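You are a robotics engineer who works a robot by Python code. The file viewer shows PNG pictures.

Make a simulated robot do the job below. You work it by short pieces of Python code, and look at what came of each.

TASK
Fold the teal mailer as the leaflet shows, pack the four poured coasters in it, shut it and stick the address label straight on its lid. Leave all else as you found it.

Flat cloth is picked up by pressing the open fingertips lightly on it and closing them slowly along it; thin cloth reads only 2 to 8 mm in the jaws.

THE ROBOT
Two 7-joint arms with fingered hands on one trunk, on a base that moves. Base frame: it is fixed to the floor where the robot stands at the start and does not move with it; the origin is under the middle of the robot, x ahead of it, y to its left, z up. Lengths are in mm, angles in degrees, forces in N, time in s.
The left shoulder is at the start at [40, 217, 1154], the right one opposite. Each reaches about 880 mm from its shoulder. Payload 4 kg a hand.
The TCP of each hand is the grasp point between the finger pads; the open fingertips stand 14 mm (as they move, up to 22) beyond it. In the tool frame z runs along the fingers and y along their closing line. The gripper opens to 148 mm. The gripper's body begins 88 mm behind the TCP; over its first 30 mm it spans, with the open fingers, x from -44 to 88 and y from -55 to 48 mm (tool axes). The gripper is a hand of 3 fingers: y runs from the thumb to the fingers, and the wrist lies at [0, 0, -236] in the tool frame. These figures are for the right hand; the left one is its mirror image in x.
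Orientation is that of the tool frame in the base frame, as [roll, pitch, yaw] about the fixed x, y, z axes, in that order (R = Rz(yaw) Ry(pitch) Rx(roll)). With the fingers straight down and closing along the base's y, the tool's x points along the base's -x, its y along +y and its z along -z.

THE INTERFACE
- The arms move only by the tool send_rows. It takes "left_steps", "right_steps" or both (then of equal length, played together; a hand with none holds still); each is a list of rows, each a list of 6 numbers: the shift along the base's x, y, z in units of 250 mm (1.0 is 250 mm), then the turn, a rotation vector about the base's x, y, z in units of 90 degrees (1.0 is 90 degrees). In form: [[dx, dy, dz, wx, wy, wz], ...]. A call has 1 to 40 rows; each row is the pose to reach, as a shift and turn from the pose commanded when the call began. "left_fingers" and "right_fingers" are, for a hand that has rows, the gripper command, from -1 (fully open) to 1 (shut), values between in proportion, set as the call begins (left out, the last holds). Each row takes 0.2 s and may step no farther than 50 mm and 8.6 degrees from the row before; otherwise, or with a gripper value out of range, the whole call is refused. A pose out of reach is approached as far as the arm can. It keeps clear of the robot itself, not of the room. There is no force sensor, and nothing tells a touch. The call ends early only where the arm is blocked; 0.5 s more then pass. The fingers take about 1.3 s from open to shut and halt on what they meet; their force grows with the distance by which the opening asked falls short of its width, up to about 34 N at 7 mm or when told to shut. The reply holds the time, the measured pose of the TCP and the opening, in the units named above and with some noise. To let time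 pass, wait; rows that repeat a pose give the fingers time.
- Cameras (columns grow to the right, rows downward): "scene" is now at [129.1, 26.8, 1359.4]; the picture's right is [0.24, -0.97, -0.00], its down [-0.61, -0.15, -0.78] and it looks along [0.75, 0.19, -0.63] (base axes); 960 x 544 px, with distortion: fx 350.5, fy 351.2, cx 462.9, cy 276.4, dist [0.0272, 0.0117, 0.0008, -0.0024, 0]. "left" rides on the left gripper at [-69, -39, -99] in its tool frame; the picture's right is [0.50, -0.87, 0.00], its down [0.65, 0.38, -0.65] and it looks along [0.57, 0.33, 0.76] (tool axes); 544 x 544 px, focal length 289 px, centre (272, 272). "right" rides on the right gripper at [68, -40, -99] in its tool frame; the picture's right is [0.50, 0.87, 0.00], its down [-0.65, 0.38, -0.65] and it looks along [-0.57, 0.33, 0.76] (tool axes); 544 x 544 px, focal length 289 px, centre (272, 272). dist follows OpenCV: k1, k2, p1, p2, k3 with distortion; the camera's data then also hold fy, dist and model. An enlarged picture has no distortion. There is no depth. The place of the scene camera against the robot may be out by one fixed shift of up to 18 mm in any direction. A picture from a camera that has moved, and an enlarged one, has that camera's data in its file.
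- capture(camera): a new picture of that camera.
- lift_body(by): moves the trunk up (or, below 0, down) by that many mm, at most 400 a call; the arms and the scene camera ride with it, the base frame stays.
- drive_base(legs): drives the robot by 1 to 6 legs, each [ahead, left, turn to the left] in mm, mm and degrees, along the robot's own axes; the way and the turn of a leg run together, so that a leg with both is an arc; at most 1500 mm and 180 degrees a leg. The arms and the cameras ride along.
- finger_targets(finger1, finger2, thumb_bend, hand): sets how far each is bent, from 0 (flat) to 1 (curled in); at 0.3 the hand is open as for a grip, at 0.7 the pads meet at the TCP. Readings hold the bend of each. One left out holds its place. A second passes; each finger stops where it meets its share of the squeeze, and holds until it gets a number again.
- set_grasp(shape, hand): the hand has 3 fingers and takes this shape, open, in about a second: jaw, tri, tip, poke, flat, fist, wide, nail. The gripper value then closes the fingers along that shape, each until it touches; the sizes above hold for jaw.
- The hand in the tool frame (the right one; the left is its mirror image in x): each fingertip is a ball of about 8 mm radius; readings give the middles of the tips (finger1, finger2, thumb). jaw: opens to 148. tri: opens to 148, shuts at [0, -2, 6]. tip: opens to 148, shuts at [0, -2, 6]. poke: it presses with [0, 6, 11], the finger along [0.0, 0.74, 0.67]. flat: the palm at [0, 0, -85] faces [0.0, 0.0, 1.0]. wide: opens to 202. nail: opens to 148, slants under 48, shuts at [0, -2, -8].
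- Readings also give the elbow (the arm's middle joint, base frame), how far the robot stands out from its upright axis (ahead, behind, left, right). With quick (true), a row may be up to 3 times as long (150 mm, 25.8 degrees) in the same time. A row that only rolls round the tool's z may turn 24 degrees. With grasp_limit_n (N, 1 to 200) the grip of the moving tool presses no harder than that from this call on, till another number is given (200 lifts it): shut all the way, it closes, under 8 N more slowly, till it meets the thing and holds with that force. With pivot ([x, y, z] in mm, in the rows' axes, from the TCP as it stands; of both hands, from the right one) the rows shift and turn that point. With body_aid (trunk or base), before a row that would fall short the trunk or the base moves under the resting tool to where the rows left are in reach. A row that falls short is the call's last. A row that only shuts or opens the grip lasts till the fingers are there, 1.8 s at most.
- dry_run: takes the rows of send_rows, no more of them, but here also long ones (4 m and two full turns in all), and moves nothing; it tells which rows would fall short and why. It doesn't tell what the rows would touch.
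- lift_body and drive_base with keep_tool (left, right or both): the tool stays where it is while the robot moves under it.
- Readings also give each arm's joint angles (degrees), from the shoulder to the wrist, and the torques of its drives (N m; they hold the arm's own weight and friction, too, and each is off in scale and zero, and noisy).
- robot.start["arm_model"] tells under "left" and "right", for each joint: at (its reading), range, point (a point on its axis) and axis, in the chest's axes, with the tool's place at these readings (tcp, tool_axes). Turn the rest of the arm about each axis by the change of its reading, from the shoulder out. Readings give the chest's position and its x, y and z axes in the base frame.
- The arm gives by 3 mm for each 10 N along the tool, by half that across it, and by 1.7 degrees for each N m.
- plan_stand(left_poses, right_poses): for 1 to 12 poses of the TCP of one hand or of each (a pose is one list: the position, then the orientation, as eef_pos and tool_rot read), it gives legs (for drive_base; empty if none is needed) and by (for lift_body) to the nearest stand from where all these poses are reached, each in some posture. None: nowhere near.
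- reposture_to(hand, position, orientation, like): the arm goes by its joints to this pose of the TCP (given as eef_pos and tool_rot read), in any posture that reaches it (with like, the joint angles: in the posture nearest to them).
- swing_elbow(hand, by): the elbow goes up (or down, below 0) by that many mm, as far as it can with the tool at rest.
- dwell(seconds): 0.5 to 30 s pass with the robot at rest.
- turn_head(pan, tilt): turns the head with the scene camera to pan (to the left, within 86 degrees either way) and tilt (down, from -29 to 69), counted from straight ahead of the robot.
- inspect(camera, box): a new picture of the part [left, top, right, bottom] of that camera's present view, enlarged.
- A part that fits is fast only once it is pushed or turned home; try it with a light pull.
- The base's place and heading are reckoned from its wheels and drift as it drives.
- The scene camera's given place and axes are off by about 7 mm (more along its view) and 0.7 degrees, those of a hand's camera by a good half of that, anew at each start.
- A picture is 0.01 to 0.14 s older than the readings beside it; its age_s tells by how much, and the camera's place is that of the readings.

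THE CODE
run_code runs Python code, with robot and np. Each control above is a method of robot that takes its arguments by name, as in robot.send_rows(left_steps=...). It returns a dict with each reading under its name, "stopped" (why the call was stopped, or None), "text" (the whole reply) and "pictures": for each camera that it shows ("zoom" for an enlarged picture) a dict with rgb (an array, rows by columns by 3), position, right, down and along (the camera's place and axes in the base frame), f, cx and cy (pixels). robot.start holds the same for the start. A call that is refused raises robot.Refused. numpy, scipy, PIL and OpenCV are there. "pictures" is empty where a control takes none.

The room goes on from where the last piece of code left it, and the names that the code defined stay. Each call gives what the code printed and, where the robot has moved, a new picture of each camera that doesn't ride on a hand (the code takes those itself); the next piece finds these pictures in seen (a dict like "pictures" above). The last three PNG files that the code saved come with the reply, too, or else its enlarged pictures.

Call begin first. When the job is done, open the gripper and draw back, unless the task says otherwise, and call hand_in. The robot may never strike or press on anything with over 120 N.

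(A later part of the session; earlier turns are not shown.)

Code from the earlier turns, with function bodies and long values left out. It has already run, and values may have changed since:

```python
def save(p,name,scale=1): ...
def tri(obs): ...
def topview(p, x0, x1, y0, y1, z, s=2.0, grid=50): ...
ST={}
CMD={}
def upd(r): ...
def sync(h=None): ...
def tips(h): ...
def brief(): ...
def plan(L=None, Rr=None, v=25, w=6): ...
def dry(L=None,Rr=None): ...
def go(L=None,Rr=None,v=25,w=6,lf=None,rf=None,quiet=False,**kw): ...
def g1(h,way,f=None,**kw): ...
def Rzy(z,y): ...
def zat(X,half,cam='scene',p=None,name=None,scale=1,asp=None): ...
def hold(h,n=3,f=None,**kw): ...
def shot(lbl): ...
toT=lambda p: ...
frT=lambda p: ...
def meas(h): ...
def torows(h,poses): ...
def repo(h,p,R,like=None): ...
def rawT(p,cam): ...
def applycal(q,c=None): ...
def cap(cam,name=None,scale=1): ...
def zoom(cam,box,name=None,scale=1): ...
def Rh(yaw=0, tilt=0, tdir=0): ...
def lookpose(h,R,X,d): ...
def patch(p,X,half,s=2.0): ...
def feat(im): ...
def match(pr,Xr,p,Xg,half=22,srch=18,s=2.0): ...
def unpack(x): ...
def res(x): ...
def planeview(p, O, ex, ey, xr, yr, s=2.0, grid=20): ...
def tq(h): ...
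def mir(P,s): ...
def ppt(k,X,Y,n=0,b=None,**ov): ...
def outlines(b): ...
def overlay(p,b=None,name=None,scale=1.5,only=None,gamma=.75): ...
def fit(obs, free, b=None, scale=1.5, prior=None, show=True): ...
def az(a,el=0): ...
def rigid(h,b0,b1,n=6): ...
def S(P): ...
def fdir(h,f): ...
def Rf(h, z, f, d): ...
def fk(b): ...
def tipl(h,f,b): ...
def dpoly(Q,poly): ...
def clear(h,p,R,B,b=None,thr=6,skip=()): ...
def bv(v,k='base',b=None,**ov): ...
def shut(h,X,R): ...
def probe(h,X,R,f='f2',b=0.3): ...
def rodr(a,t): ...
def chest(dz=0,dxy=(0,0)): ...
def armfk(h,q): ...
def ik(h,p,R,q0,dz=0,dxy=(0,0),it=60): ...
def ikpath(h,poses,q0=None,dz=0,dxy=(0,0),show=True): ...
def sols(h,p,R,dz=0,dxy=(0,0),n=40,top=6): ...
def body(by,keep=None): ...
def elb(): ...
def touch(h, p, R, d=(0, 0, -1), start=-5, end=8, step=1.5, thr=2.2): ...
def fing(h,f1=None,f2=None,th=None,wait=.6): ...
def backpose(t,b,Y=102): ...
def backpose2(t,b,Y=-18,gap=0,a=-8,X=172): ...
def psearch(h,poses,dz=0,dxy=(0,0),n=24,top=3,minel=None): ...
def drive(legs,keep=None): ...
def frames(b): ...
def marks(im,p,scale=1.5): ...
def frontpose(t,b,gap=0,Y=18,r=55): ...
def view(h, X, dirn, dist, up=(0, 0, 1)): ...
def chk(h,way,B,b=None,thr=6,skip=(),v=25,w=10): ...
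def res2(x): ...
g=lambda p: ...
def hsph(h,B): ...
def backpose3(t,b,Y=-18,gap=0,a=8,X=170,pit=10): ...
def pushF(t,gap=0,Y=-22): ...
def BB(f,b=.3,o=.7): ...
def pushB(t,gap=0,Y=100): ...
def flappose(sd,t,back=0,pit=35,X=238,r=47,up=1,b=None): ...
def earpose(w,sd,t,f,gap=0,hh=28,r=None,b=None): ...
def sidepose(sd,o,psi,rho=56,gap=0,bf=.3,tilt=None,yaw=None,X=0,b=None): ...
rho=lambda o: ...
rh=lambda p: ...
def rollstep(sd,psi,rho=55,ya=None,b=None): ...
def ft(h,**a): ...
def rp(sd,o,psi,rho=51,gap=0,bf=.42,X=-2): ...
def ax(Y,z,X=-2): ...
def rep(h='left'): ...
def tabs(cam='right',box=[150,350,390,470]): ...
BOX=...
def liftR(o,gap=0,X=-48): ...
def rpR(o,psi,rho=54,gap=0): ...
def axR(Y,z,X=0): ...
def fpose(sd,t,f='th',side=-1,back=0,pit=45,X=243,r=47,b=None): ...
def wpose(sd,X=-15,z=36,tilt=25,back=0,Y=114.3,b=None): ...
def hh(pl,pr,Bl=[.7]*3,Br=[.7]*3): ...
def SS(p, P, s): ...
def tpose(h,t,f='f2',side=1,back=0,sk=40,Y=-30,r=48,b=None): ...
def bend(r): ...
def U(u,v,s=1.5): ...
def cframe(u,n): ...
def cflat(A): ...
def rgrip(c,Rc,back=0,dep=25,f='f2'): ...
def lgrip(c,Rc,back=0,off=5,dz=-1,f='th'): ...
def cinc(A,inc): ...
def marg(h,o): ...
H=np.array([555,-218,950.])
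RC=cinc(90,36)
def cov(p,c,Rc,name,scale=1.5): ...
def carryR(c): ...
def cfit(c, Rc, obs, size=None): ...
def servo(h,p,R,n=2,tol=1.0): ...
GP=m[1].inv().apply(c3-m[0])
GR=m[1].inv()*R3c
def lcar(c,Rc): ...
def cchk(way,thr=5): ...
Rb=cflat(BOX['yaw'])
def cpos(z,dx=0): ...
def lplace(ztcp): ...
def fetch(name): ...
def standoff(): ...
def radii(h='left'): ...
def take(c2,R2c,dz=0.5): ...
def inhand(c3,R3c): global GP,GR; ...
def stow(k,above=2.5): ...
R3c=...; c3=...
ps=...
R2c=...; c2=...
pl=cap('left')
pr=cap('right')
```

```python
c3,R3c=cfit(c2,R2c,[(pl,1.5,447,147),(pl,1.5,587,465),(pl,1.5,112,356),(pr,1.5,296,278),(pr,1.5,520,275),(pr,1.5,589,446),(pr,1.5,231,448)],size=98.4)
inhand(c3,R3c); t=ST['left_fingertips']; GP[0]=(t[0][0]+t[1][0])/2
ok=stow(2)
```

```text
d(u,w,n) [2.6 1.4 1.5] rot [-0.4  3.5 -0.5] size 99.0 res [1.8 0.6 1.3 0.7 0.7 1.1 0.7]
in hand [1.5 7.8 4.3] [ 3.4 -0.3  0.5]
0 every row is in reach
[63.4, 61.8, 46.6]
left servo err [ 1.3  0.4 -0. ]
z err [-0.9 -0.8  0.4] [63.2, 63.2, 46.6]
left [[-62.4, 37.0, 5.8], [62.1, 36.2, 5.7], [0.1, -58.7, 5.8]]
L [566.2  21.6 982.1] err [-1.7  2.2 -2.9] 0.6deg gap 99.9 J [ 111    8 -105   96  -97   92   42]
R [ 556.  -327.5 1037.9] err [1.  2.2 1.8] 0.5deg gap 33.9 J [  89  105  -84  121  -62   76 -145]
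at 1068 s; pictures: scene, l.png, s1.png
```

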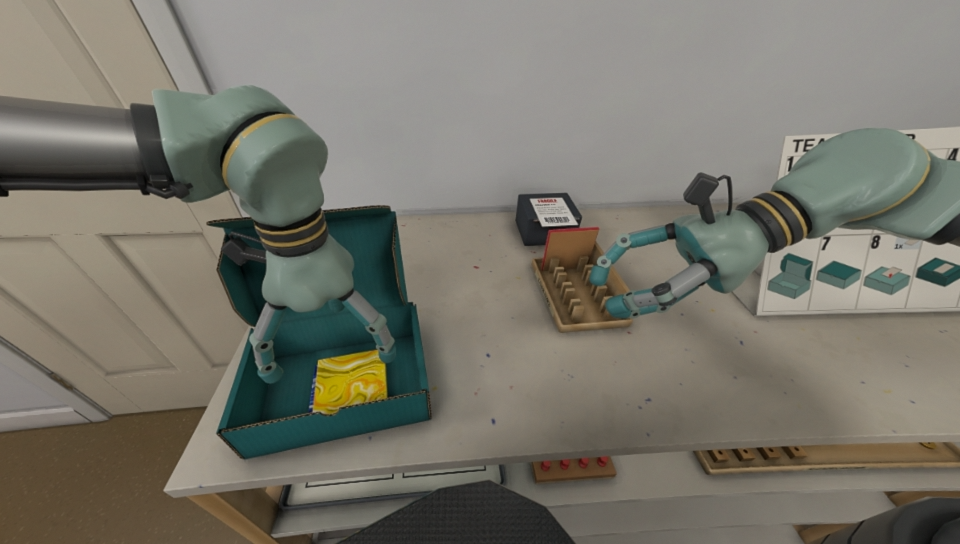

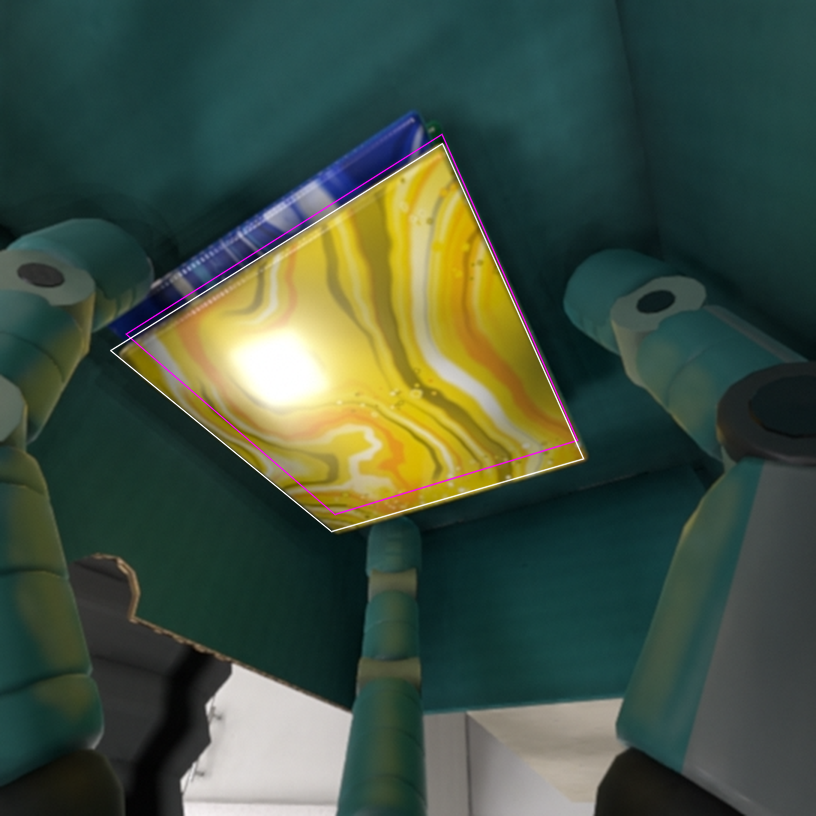

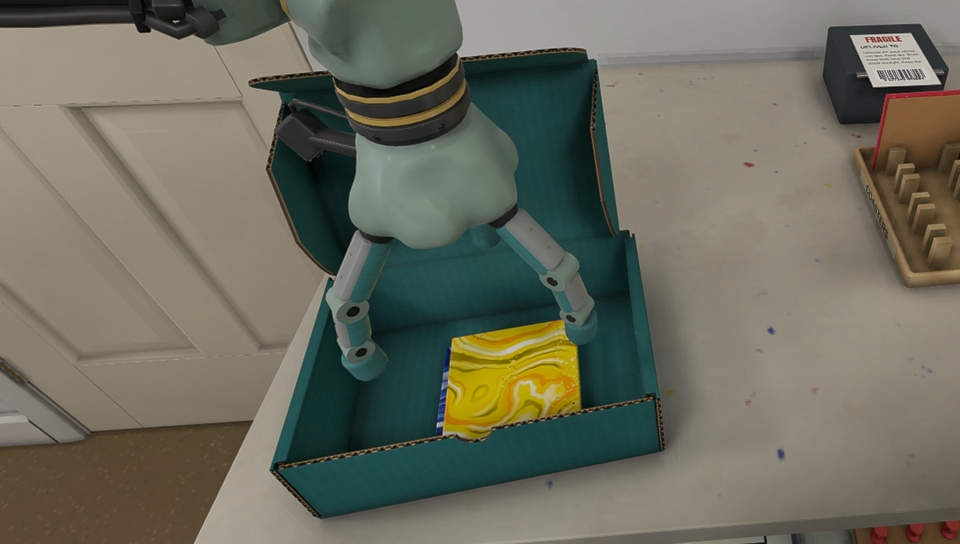

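```python
if fetch('red') and standoff():
    pl=cap('left'); cov(pl,c2,R2c,'l.png')
    pr=cap('right'); cov(pr,c2,R2c,'r.png')
    ps=zat(H,70); cov(ps,c2,R2c,'s1.png',1)
```

```text
every row is in reach
right servo err [1.9 0.4 1.1]
right servo err [-0.2 -0.9 -0.8]
5.9 [[4.6, 0.9, 3.3], [-12.3, 6.9, 6.3], [-0.6, -7.8, 3.9]]
6.4
0 every row is in reach
L [ 552.9 -167.6 1005.6] err [-2.1  2.3 -2.1] 0.5deg gap 147.5 J [ 96   4 -88  98 -91  67 142]
R [ 553.9 -240.9  973.2] err [-1.1 -0.1  1.7] 0.2deg gap 6.4 J [  82   96  -90  131  -66   50 -128]
at 1093 s; pictures: scene, l.png, r.png, s1.png
```

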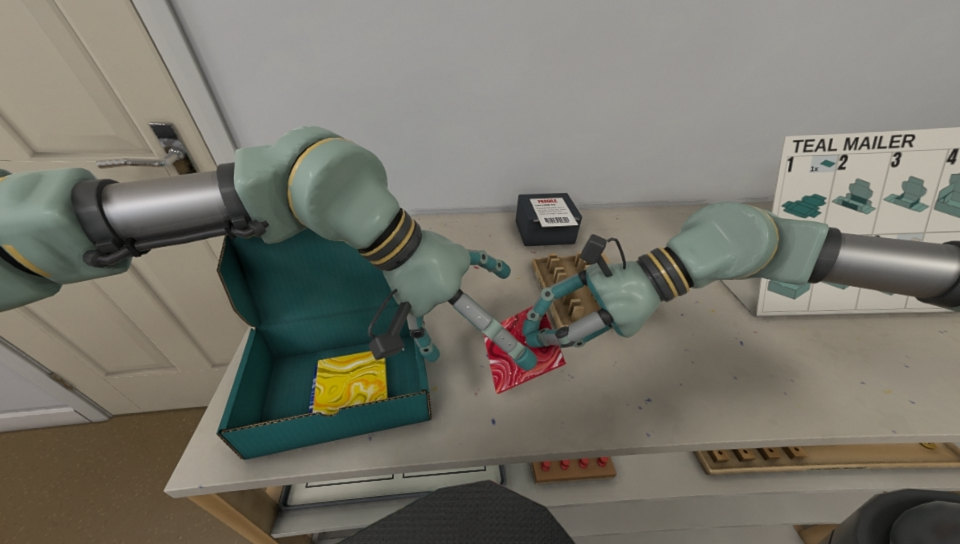

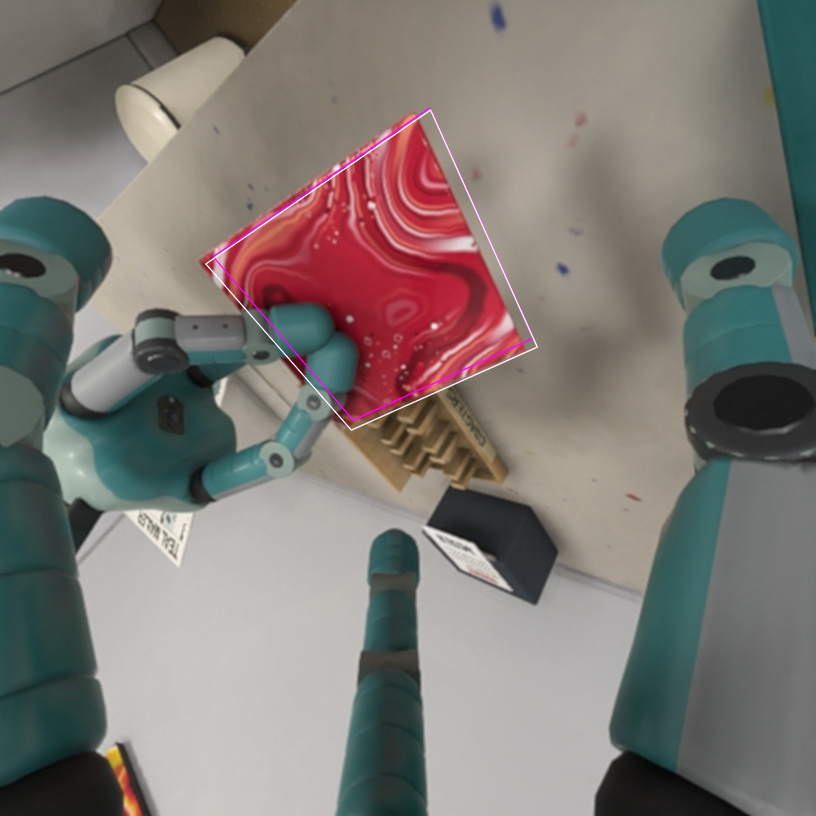

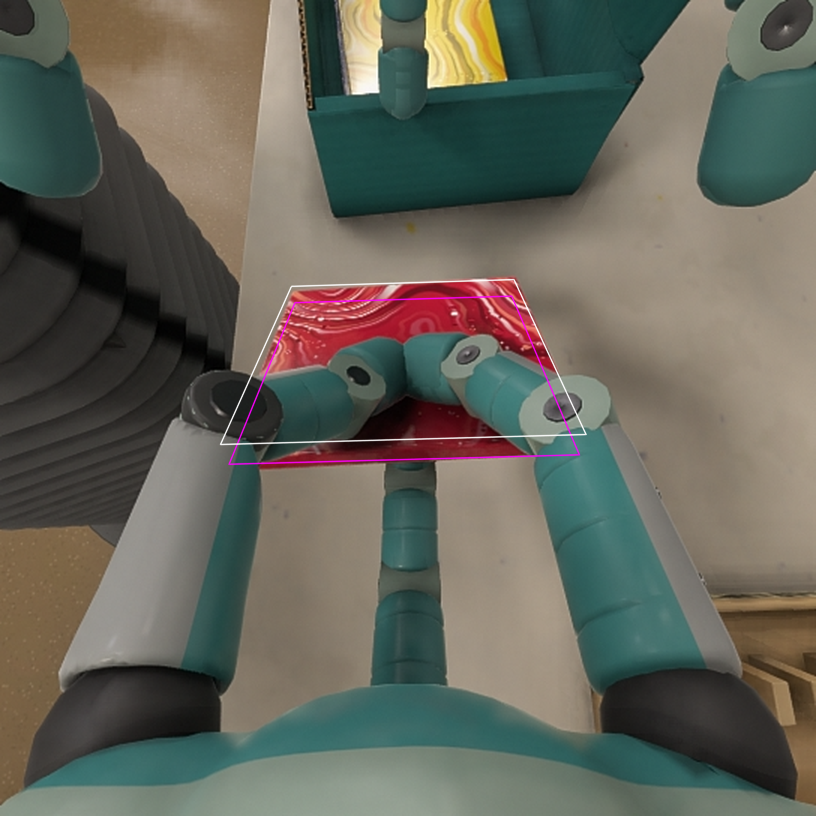

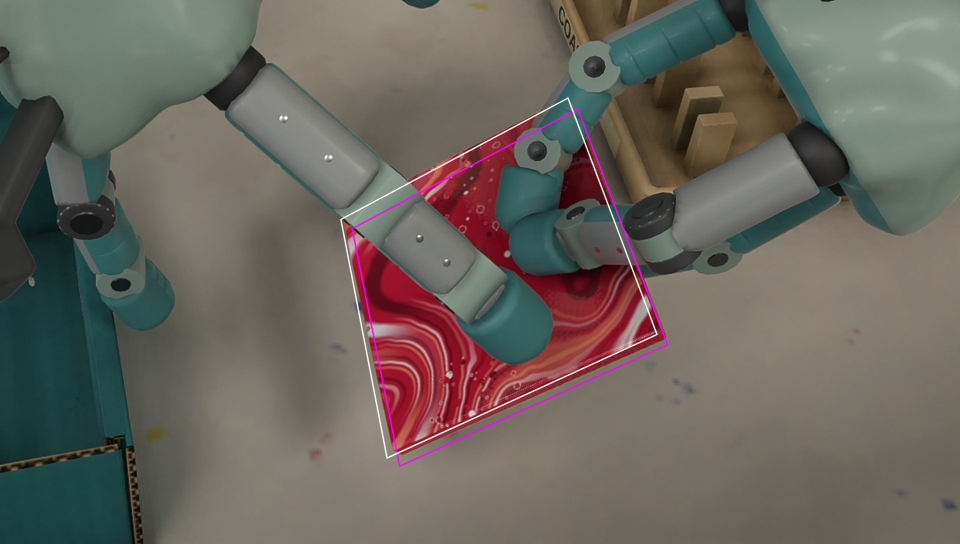

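```python
c2,R2c=cfit(c2,R2c,[(pl,1.5,415,116),(pl,1.5,525,347),(pl,1.5,345,430),(pl,1.5,199,263),(pr,1.5,294,289),(pr,1.5,514,277),(ps,1,394,449),(ps,1,660,331)],size=98.4)
take(c2,R2c)
pl=cap('left'); cov(pl,c2,R2c,'l.png')
pr=cap('right'); cov(pr,c2,R2c,'r.png')
```

```text
d(u,w,n) [ 3.3 -0.9  1.1] rot [ 0.8  0.4 -0.3] size 99.0 res [1.5 1.7 0.5 0.9 2.1 1.2 0.6 0.6]
left servo err [-0.1 -0.5 -0.5]
left [[-55.3, 31.7, 4.7], [54.9, 31.2, 4.6], [-0.1, -51.2, 5.5]]
[63.7, 63.1, 51.2]
[63.8, 64.2, 44.5]
at 1100 s; pictures: scene, l.png, r.png
```

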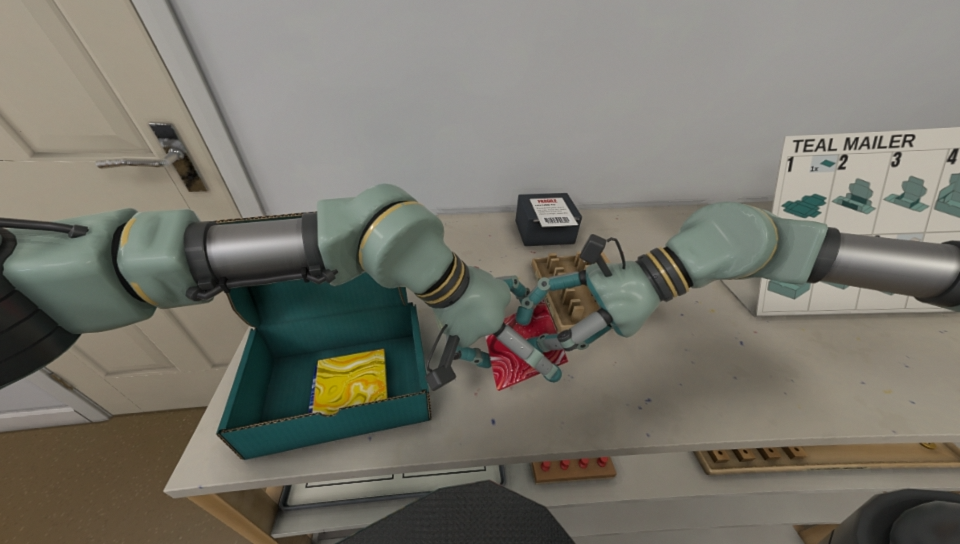

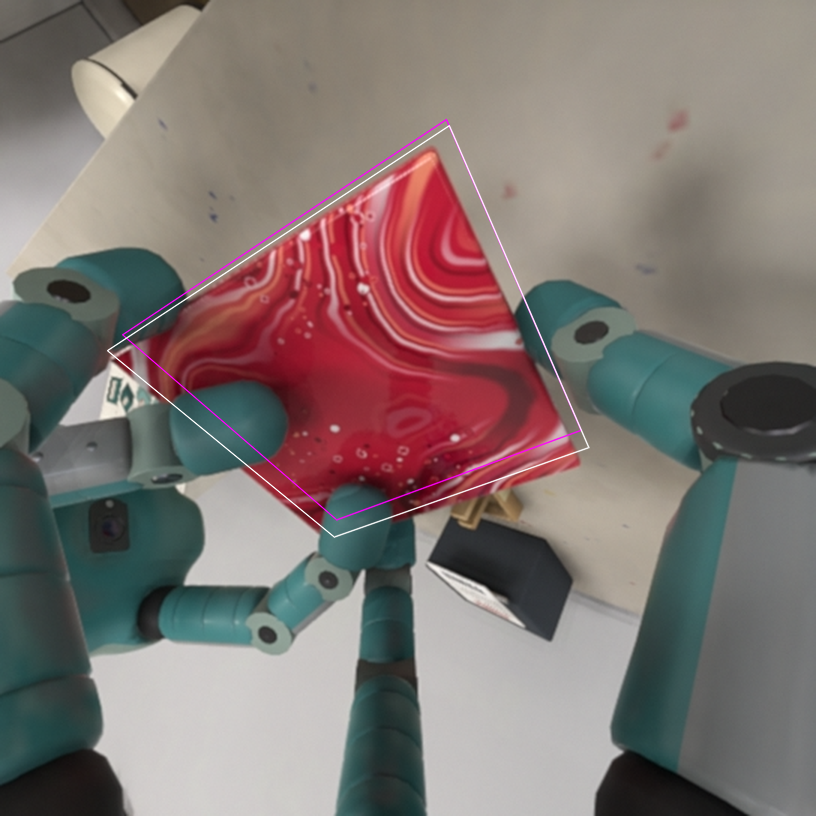

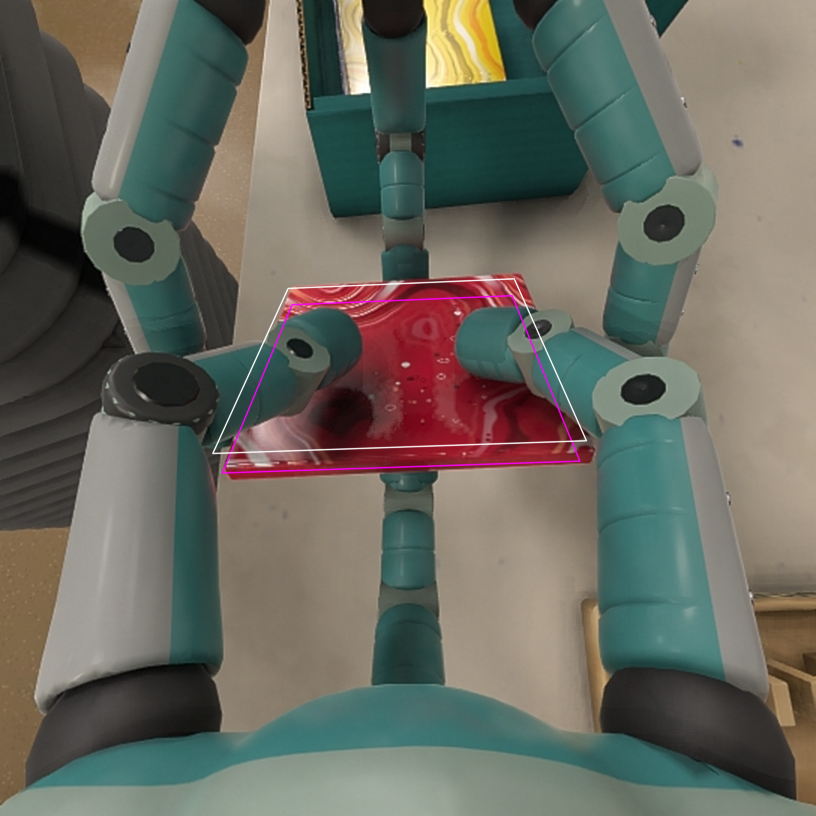

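```python
c3,R3c=cfit(c2,R2c,[(pl,1.5,434,150),(pl,1.5,581,462),(pl,1.5,108,362),(pr,1.5,291,286),(pr,1.5,522,274),(pr,1.5,595,448),(pr,1.5,225,463)],size=98.4)
inhand(c3,R3c); t=ST['left_fingertips']; GP[0]=(t[0][0]+t[1][0])/2
PL=(-12,-12)
ok=stow(3)
```

```text
d(u,w,n) [3.4 2.3 1.9] rot [0.4 2.1 0.2] size 99.0 res [1.2 0.4 1.  0.2 1.  0.3 0.8]
in hand [2.2 8.3 3.8] [ 1.8  0.6 -0.3]
0 every row is in reach
[63.8, 64.7, 44.3]
left servo err [0.  1.3 0.2]
z err [0.1 0.  2.9] [63.8, 64.1, 42.2]
left [[-63.4, 36.1, 6.4], [62.3, 36.8, 6.6], [0.1, -59.2, 5.8]]
L [565.8  24.1 983.8] err [-2.5  3.1 -1.2] 0.7deg gap 100.0 J [ 113    8 -107   96  -94   90   42]
R [ 555.1 -328.7 1037.8] err [0.1 1.  1.7] 0.2deg gap 34.8 J [  86  106  -80  121  -61   76 -145]
at 1117 s; pictures: scene, l.png, s1.png
```

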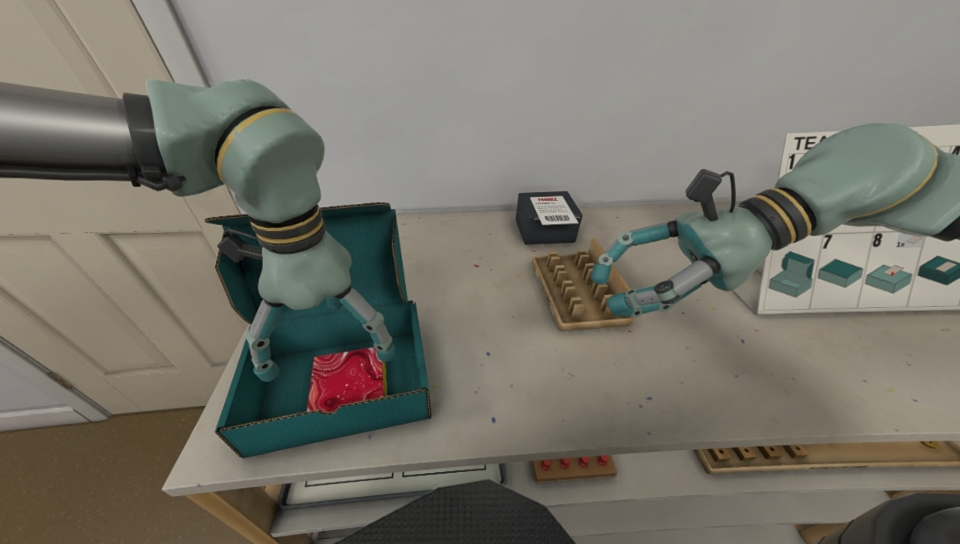

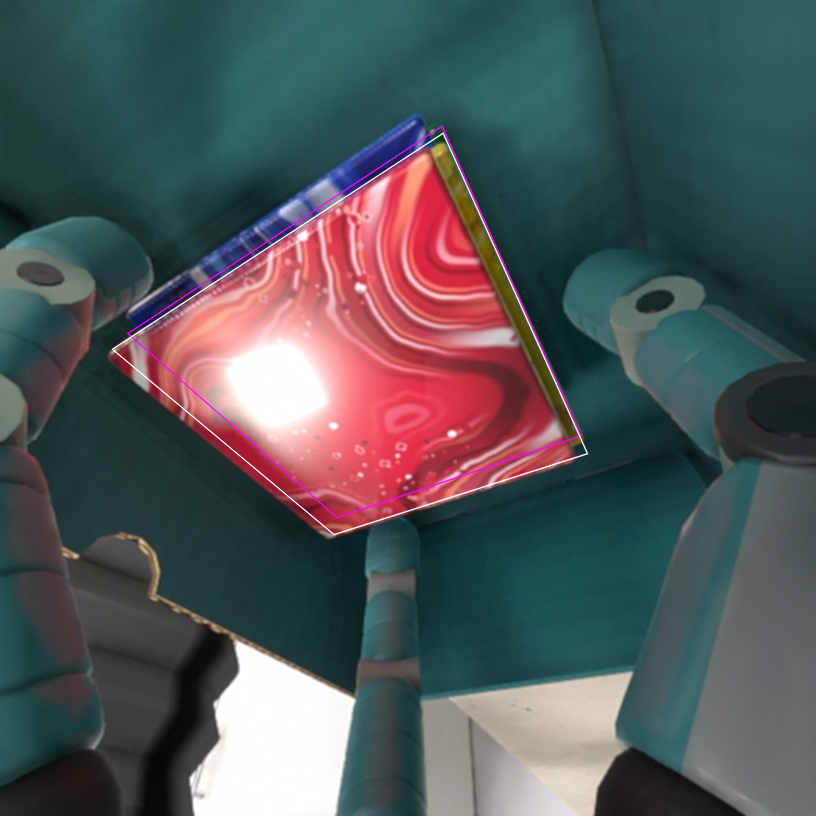

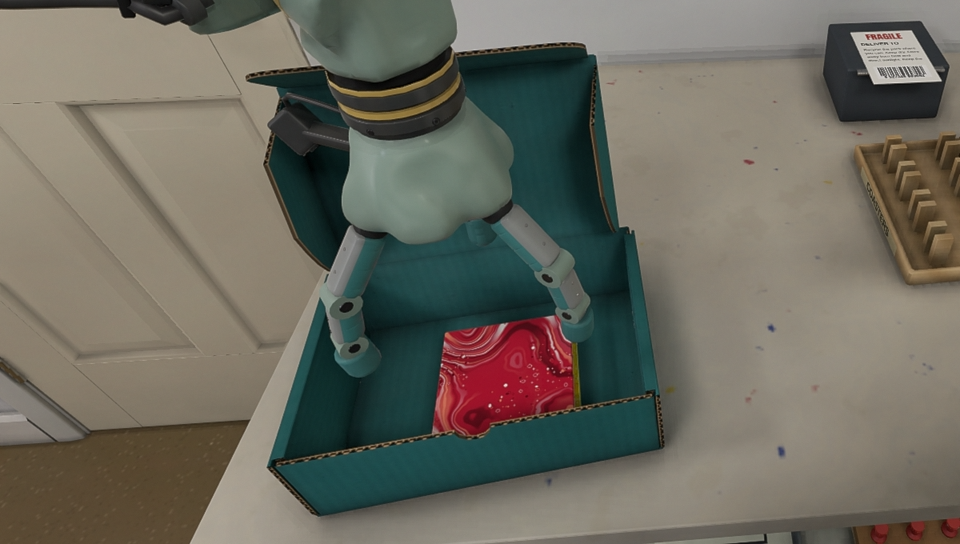

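```python
def bl(al,phi=None): 
    b=dict(BOX,lid=180-al-BOX['B'])
    if phi is not None:b['tuck']=phi
    return b
RP=63.
def cpose(al,tau=0,uf=118,gap=0,Y=0,h='left'):
    M=ppt('lid',148.4+uf,Y,-(9.4+gap),b=bl(al)); t=np.radians(tau)
    R=Rf(h,bv([np.sin(t),0,-np.cos(t)]),'f2',bv([-1,0,0]))
    return M-R.apply(np.array([0,0,6.])-0.5*RP*fdir(h,'f2')),R
def corner(al,phi,d=42,L=75):
    f=np.radians(phi); Q=np.array([148+d*np.cos(f)+9.4*np.sin(f),d*np.sin(f)-9.4*np.cos(f)])
    psi=np.arcsin((Q[1]+9.4)/L); return cpose(al,np.degrees(psi)-al,Q[0]-L*np.cos(psi))
def rim(press=0,X=5,tilt=35,r=55,Y=117):
    t=np.radians(tilt); R=Rf('right',bv([0,np.sin(t),-np.cos(t)]),LONE,bv([0,-1,0]))
    M=ppt('base',X,-Y,73.7+1.4+7.5-press)
    return M-R.apply(np.array([0,0,6.])-0.5*r*fdir('right',LONE)),R
a0=180-BOX['B']-BOX['lid']; print(a0)
Bo=[bend(RP),.3,bend(RP)]; Bc=[bend(RP),bend(43.5),bend(RP)]
for al,g in ((a0,18),(a0,0),(95,0),(80,0),(65,0),(50,0),(35,0)):
    print(al,g,clear('left',*cpose(al,gap=g),Bo,bl(al),thr=8))
for al,phi in ((35,55),(35,80),(35,103),(27,103),(20,103)):
    print(al,phi,clear('left',*corner(al,phi),Bc,bl(al,phi),thr=8))
for LONE in ('th','f1'):
    print(LONE,np.round(rim()[1].apply(fdir('right','cam')),2),[clear('right',*rim(),[bend(55)]*3,bl(al),thr=8) for al in (a0,35,0)],hh(corner(20,103),rim(),Bc,[bend(55)]*3))
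    wr=[(rim(-110)[0]+[0,-40,0],rim()[1]),rim(-30),rim()]; print(dry(Rr=wr)); ikpath('right',plan(Rr=wr,v=60,w=20)['right'][-1:])
p,R=CMD['left']; P0=cpose(a0,gap=18)
wl=[(p+bv([-50,0,60]),R),(np.array([520,30,1160.]),P0[1]),(P0[0]+[0,0,115],P0[1]),P0]
print(chk('left',wl,Bo,thr=6),dry(L=wl+[cpose(al) for al in (95,80,65,50,35)]+[corner(35,55),corner(35,103),corner(20,103),cpose(20,0,100),cpose(0,0,120)]))
```

```text
105.4
105.4 18 lid/f1m:8 lid/thm:8 tuck/f1m:8 tuck/f2p:-5 tuck/thm:8
105.4 0 lid/f1m:-7 lid/f1d:-3 lid/f1T:-0 lid/thm:-7 lid/thd:-3 lid/thT:-0 tuck/f1p:5 tuck/f1m:-7 tuck/f1d:8 tuck/thp:5 tuck/thm:-7 tuck/thd:8
95 0 lid/f1m:-3 lid/f1d:-0 lid/f1T:0 lid/thm:-3 lid/thd:-0 lid/thT:0 tuck/f1m:-2 tuck/f2p:7 tuck/thm:-2
80 0 lid/f1m:4 lid/f1d:2 lid/f1T:1 lid/thm:4 lid/thd:2 lid/thT:1 tuck/f1m:6 tuck/f2p:6 tuck/f2m:5 tuck/thm:6
65 0 lid/f1d:5 lid/f1T:2 lid/thd:5 lid/thT:2
50 0 lid/f1d:6 lid/f1T:3 lid/thd:6 lid/thT:3
35 0 lid/f1d:8 lid/f1T:3 lid/thd:8 lid/thT:3
35 55 lid/f1T:3 lid/thT:3 tuck/f2T:3
35 80 lid/f1d:7 lid/f1T:3 lid/thd:7 lid/thT:3 tuck/f2T:3
35 103 lid/f1d:7 lid/f1T:3 lid/thd:7 lid/thT:3 tuck/f2d:7 tuck/f2T:2
27 103 lid/f1d:7 lid/f1T:3 lid/thd:7 lid/thT:3 tuck/f2d:7 tuck/f2T:2
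20 103 F/f2T:7 lid/f1d:7 lid/f1T:3 lid/thd:7 lid/thT:3 tuck/f2d:7 tuck/f2T:2
th [-0.8 -0.5 -0.3] ['eFR/f1T:6 eBR/f2T:7 oR/f1d:7 oR/f1T:1 oR/f2d:7 oR/f2T:1 sR/f1d:6 sR/f1T:0 sR/f2d:6 sR/f2T:0 iR/f1T:4 iR/f2T:4 dR/f2d:7 dR/f2T:6', 'lid/f2d:4 lid/f2T:3 eFR/f1T:6 eBR/f2T:7 oR/f1d:7 oR/f1T:1 oR/f2d:7 oR/f2T:1 sR/f1d:6 sR/f1T:0 sR/f2d:6 sR/f2T:0 iR/f1T:4 iR/f2T:4 dR/f2d:3 dR/f2T:1', 'lid/f1T:7 lid/f2T:7 eFR/f1T:6 eBR/f2T:7 oR/f1d:7 oR/f1T:1 oR/f2d:7 oR/f2T:1 sR/f1d:6 sR/f1T:0 sR/f2d:6 sR/f2T:0 iR/f1T:4 iR/f2T:4 dR/f1T:7 dR/f2T:7'] (64, 'thT', 'f1T')
right hand would fall short: row 2, 3, 4, 5 (row 2: joint 3, 7 at its end (1 is at the shoulder); short by 57.0 mm and 40.0 degrees; another posture of the arm reaches the last pose; with body_aid the robot looks for a place from which the rows are in reach)
[ 125   46 -145  133 -112   23 -170] 44
f1 [ 0.9 -0.3 -0.3] ['eFR/f2T:6 eBR/thT:7 oR/f2d:7 oR/f2T:1 oR/thd:7 oR/thT:1 sR/f2d:6 sR/f2T:0 sR/thd:6 sR/thT:0 iR/f2T:4 iR/thT:4 dR/thd:7 dR/thT:6', 'lid/thd:4 lid/thT:3 eFR/f2T:6 eBR/thT:7 oR/f2d:7 oR/f2T:1 oR/thd:7 oR/thT:1 sR/f2d:6 sR/f2T:0 sR/thd:6 sR/thT:0 iR/f2T:4 iR/thT:4 dR/thd:3 dR/thT:1', 'lid/f2T:7 lid/thT:7 eFR/f2T:6 eBR/thT:7 oR/f2d:7 oR/f2T:1 oR/thd:7 oR/thT:1 sR/f2d:6 sR/f2T:0 sR/thd:6 sR/thT:0 iR/f2T:4 iR/thT:4 dR/f2T:7 dR/thT:7'] (64, 'thT', 'f2T')
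every row is in reach
[  78   61  -78  124 -105   72   25] 0
21 [ 676.6   45.3 1047.8] tuck/f2p:-5
1 every row is in reach
at 1117 s; pictures: scene
```

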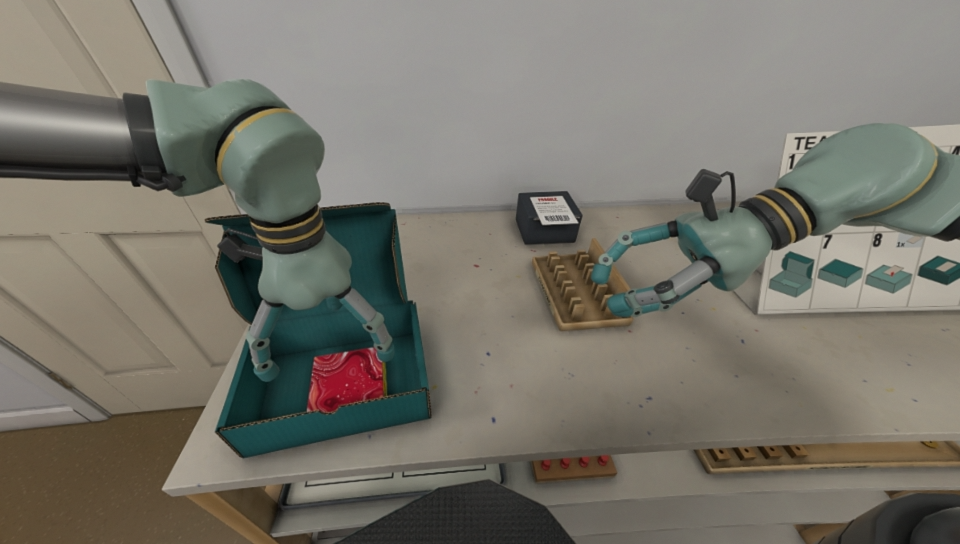

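```python
LONE='f1'
Bo=[bend(RP),.15,bend(RP)]
print(fk(.15))
for al,g in ((a0,20),(a0,8),(95,0),(80,0),(65,0),(50,0),(35,0)):
    print(al,g,clear('left',*cpose(al,gap=g,uf=122),Bo,bl(al),thr=10))
P0=cpose(a0,gap=20,uf=122)
p,R=CMD['left']
wl=[(p+bv([-50,0,60]),R),(np.array([500,30,1170.]),P0[1]),(P0[0]+[-20,0,135],P0[1])]
n=chk('left',wl,[.35]*3,thr=6); d=dry(L=wl); print(n,d)
if n==0 and 'every' in d: go(L=wl,w=8)
fing('left',*Bo)
RM=dict(X=-8,Y=118)
wr=[(rim(-110,**RM)[0]+[0,-60,0],rim()[1]),rim(-30,**RM)]
n=chk('right',wr,[bend(55)]*3,thr=8); d=dry(Rr=wr); print(n,d)
if n==0 and 'every' in d: go(Rr=wr,w=8)
fing('right',bend(55),bend(55),bend(55))
pl=cap('left'); overlay(pl,name='l.png')
pr=cap('right'); overlay(pr,name='r.png')
ps=zoom('scene',[170,180,490,470]); overlay(ps,name='s1.png',scale=1)
```

```text
[[ 73. -48.]
 [ 92. -19.]
 [ 99.  -3.]]
105.4 20 tuck/f2p:-2
105.4 8 lid/f1m:1 lid/f1d:5 lid/f1T:8 lid/thm:1 lid/thd:5 lid/thT:8 tuck/f1m:1 tuck/f1d:10 tuck/f2p:8 tuck/thm:1 tuck/thd:10
95 0 lid/f1m:-3 lid/f1d:-0 lid/f1T:0 lid/thm:-3 lid/thd:-0 lid/thT:0 tuck/f1m:-2 tuck/f1d:6 tuck/thm:-2 tuck/thd:6
80 0 lid/f1m:4 lid/f1d:2 lid/f1T:1 lid/thm:4 lid/thd:2 lid/thT:1 tuck/f1m:5 tuck/f1d:9 tuck/thm:5 tuck/thd:9
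65 0 lid/f1d:5 lid/f1T:2 lid/thd:5 lid/thT:2
50 0 lid/f1d:6 lid/f1T:3 lid/thd:6 lid/thT:3
35 0 lid/f1d:8 lid/f1T:3 lid/thd:8 lid/thT:3
0 every row is in reach
L [ 657.2   47.3 1183.2] err [-2.4  1.7 -3. ] 0.6deg gap 99.9 J [ 127   -7 -114   43  -89  124  -70]
R [ 554.2 -327.7 1036.5] err [-0.8  2.   0.4] 0.2deg gap 34.8 J [  88  106  -82  121  -62   76 -145]
left [[-54.4, 32.3, 6.4], [86.5, 49.8, -2.9], [-0.8, -61.0, 5.7]]
0 every row is in reach
L [ 658.9   46.8 1184.1] err [-0.6  1.2 -2.1] 0.6deg gap 93.8 J [ 127   -6 -113   45  -89  123  -69]
R [ 580.2 -108.2  966.6] err [1.  2.8 1.9] 0.5deg gap 34.8 J [  81   62  -76  128 -104   74   28]
right [[47.8, 26.7, 5.7], [-47.9, 27.2, 5.6], [0.6, -56.5, 6.2]]
at 1129 s; pictures: scene, l.png, r.png, s1.png
```

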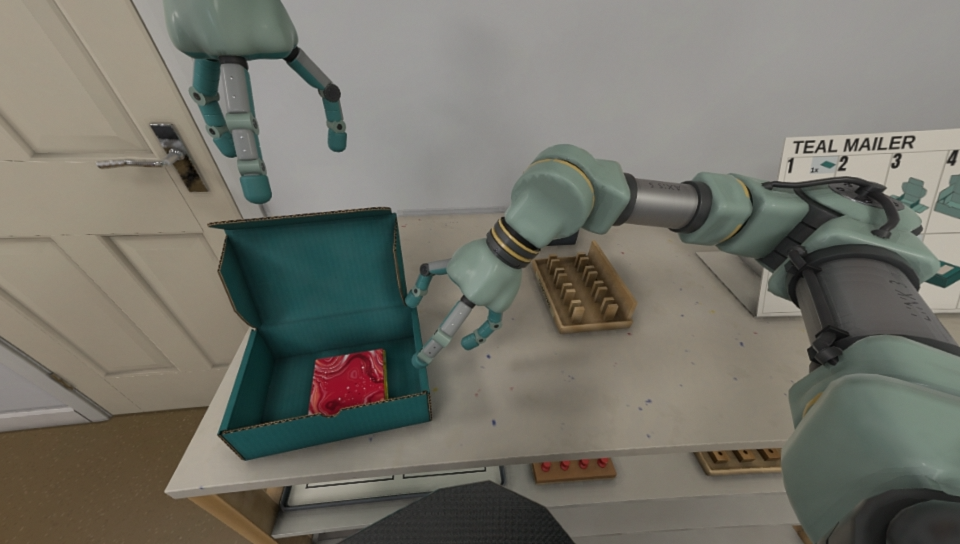

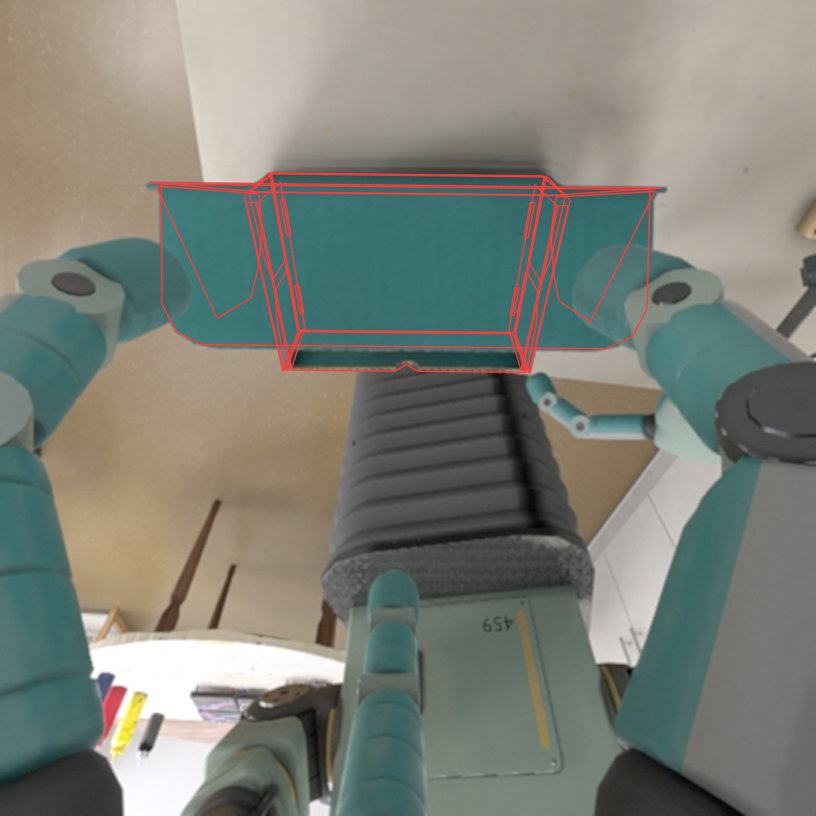

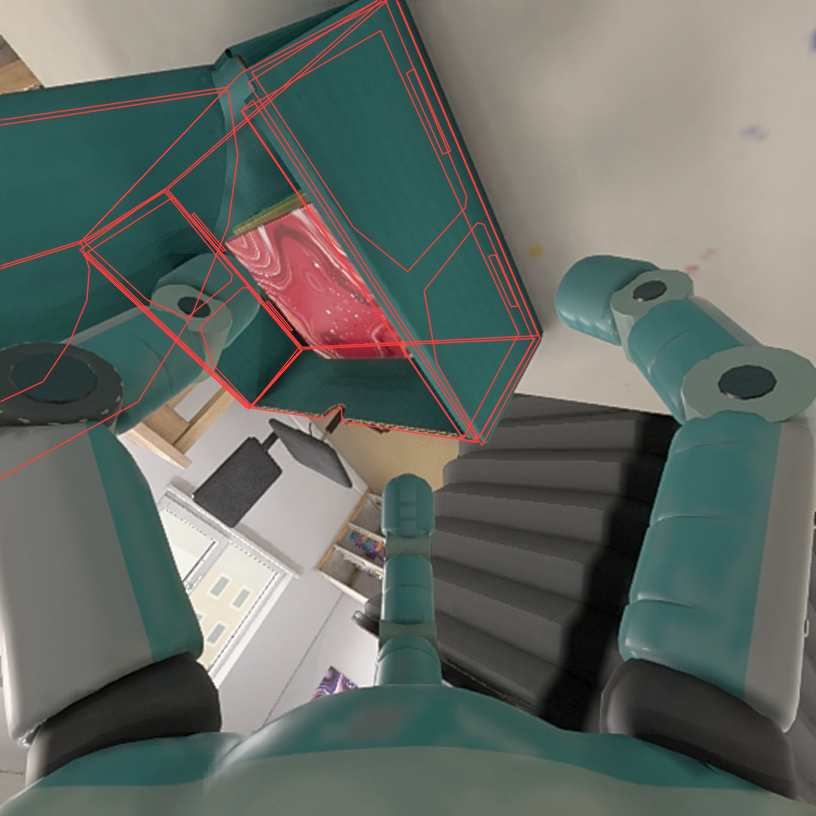

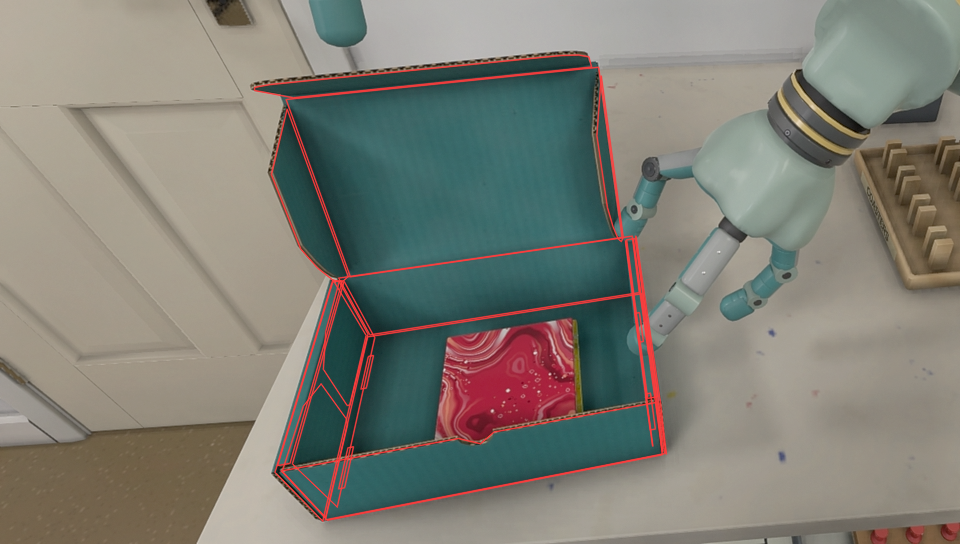

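```python
go(Rr=[rim(-8,**RM)],v=8,quiet=True); servo('right',*rim(-8,**RM))
p,R=CMD['right']
for k in range(4):
    go(Rr=[(p+[0,0,-4-2.5*(k+1)],R)]*2,quiet=True); print(np.round(meas('right')[0]-CMD['right'][0],1),np.round(meas('right')[0]-rim(0,**RM)[0],1))
P0=cpose(a0,gap=13,uf=128)
wl=[(P0[0]+[0,0,90],P0[1]),P0]
print(chk('left',wl,Bo,thr=5))
go(L=wl,v=15)
go(L=[cpose(a0,gap=4,uf=126)]+[cpose(al,uf=np.interp(al,[70,100],[120,126])) for al in np.linspace(100,70,11)],v=8)
b=bl(70)
pl=cap('left'); overlay(pl,b,name='l.png')
pr=cap('right'); overlay(pr,b,name='r.png')
ps=zoom('scene',[170,180,490,470]); overlay(ps,b,name='s1.png',scale=1)
```

```text
right servo err [ 0.6 -1.9 -0. ]
[-0.3  0.6  2.6] [ 1.6 -1.4  1.9]
[-1.7  0.4  2. ] [ 0.2 -1.6 -1.2]
[-1.5  0.7  5.3] [ 0.4 -1.4 -0.4]
[-1.3 -0.7  7.2] [ 0.5 -2.7 -1. ]
0
L [ 674.    47.2 1056.9] err [-0.4  2.2 -1.9] 0.7deg gap 93.8 J [ 115   -2 -110   60  -91  104  -50]
R [ 579.  -113.4  932.8] err [-2.1 -0.4  6.3] 0.6deg gap 81.8 J [  76   62  -77  127 -106   71   26]
L [ 584.7   37.  1055.7] err [-2.5  2.1 -2.2] 0.6deg gap 88.2 J [ 119    8 -105   89  -91   98  -29]
R [ 581.3 -112.1  929.5] err [0.2 0.9 3. ] 0.3deg gap 81.7 J [  76   62  -77  128 -107   70   27]
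at 1141 s; pictures: scene, l.png, r.png, s1.png
```

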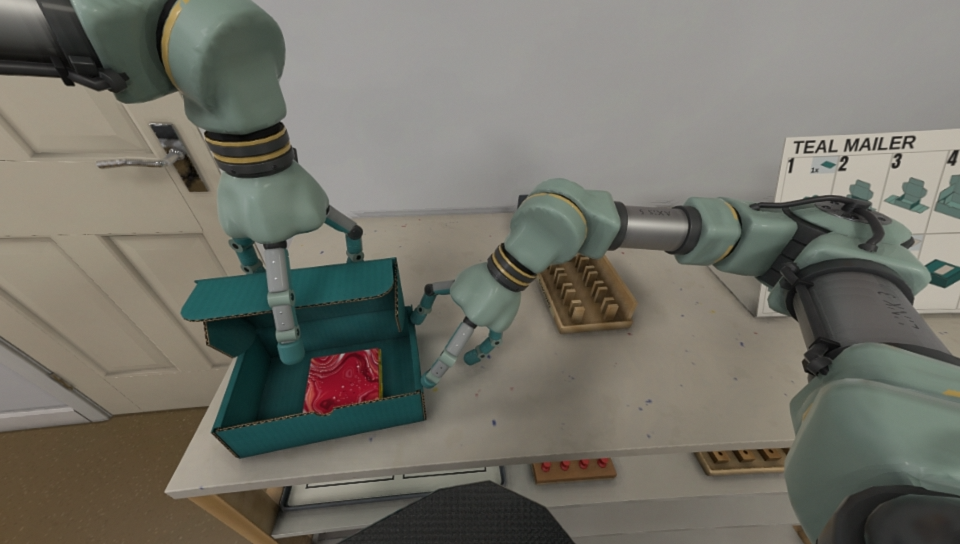

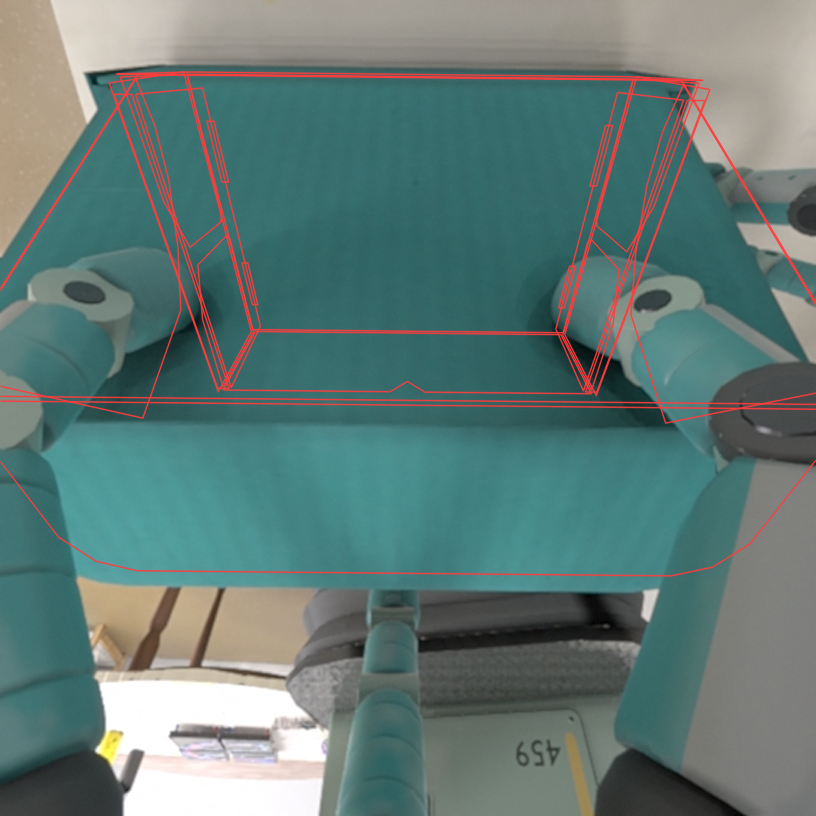

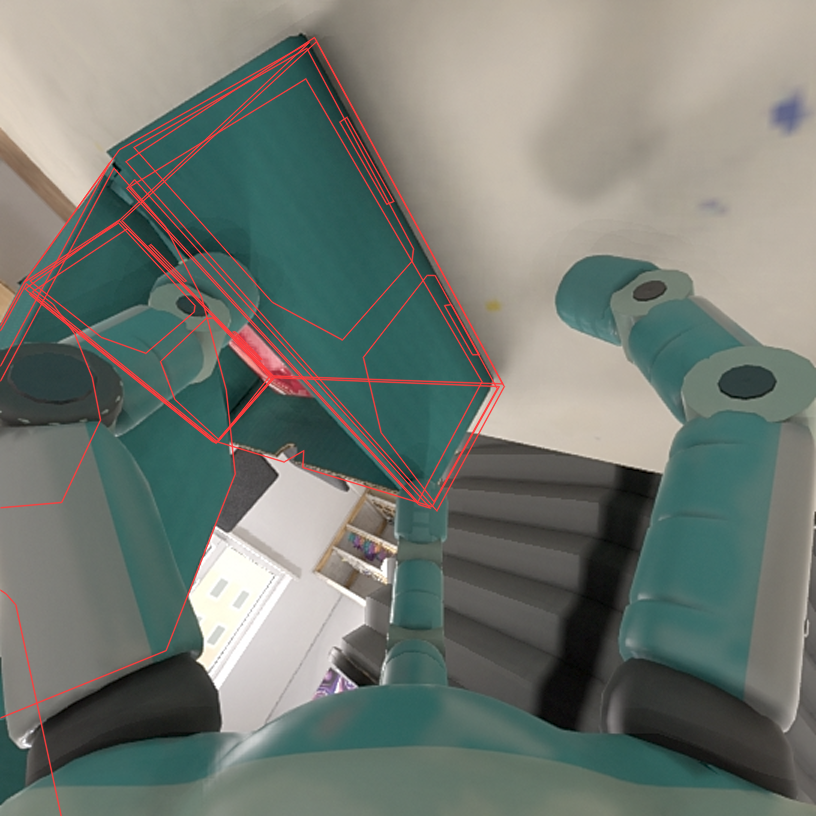

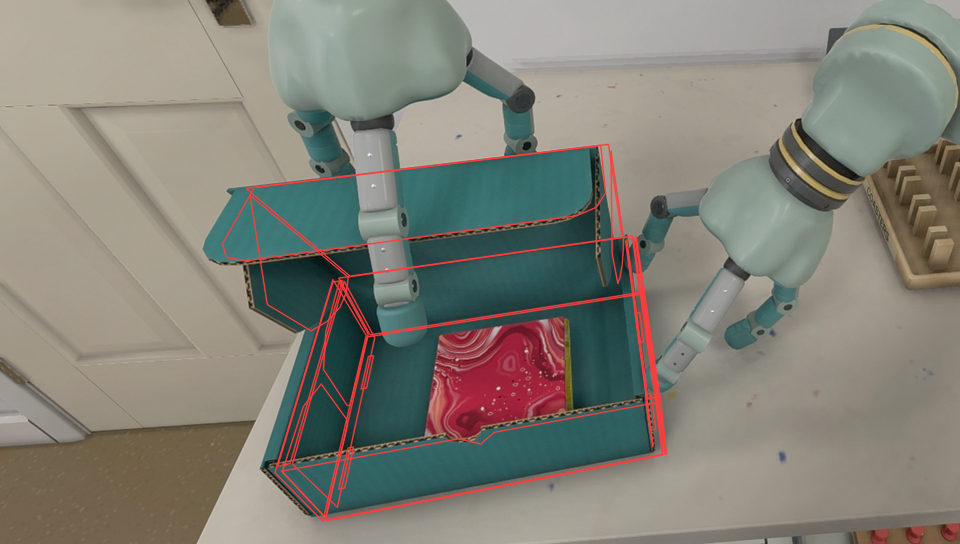

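```python
obs=SS(ps,[('F',-149.4,115.8,265,464),('F',-149.4,-115.8,654,396),('F',-138.4,0,468,440),('lid',296.4,107.3,229,189),('lid',296.4,-107.3,598,146),('F',-76.7,-115.8,652,450),('dR',212.6,-170.5,607,286),('dL',267.8,170.5,249,306),('tuck',363,85.3,228,264)],1)+SS(pl,[('B',148.4,115.8,88,74)],1.5)+SS(pr,[('oR',77.7,-191.6,112,153),('oR',77.7,-117.9,303,37),('oR',-77.7,-117.9,491,386),('F',-138.4,0,292,446),('dR',212.6,-170.5,234,473)],1.5)
b=fit(obs,['x','y','yaw','lid','dR','dL','tuck'],b=bl(70)); BOX.update(b); print(180-BOX['B']-BOX['lid'])
overlay(pr,name='r.png'); overlay(ps,name='s1.png',scale=1); overlay(pl,name='l.png')
```

```text
{'x': 572.7, 'y': 40.6, 'yaw': 6.4, 'lid': 23.4, 'dR': 95.4, 'dL': 92.5, 'tuck': 64.8} res [ 9 17  2  7  2  5  5  2  4 13  8  7  4  2 11]
68.80000000000001
at 1141 s; pictures: r.png, s1.png, l.png
```

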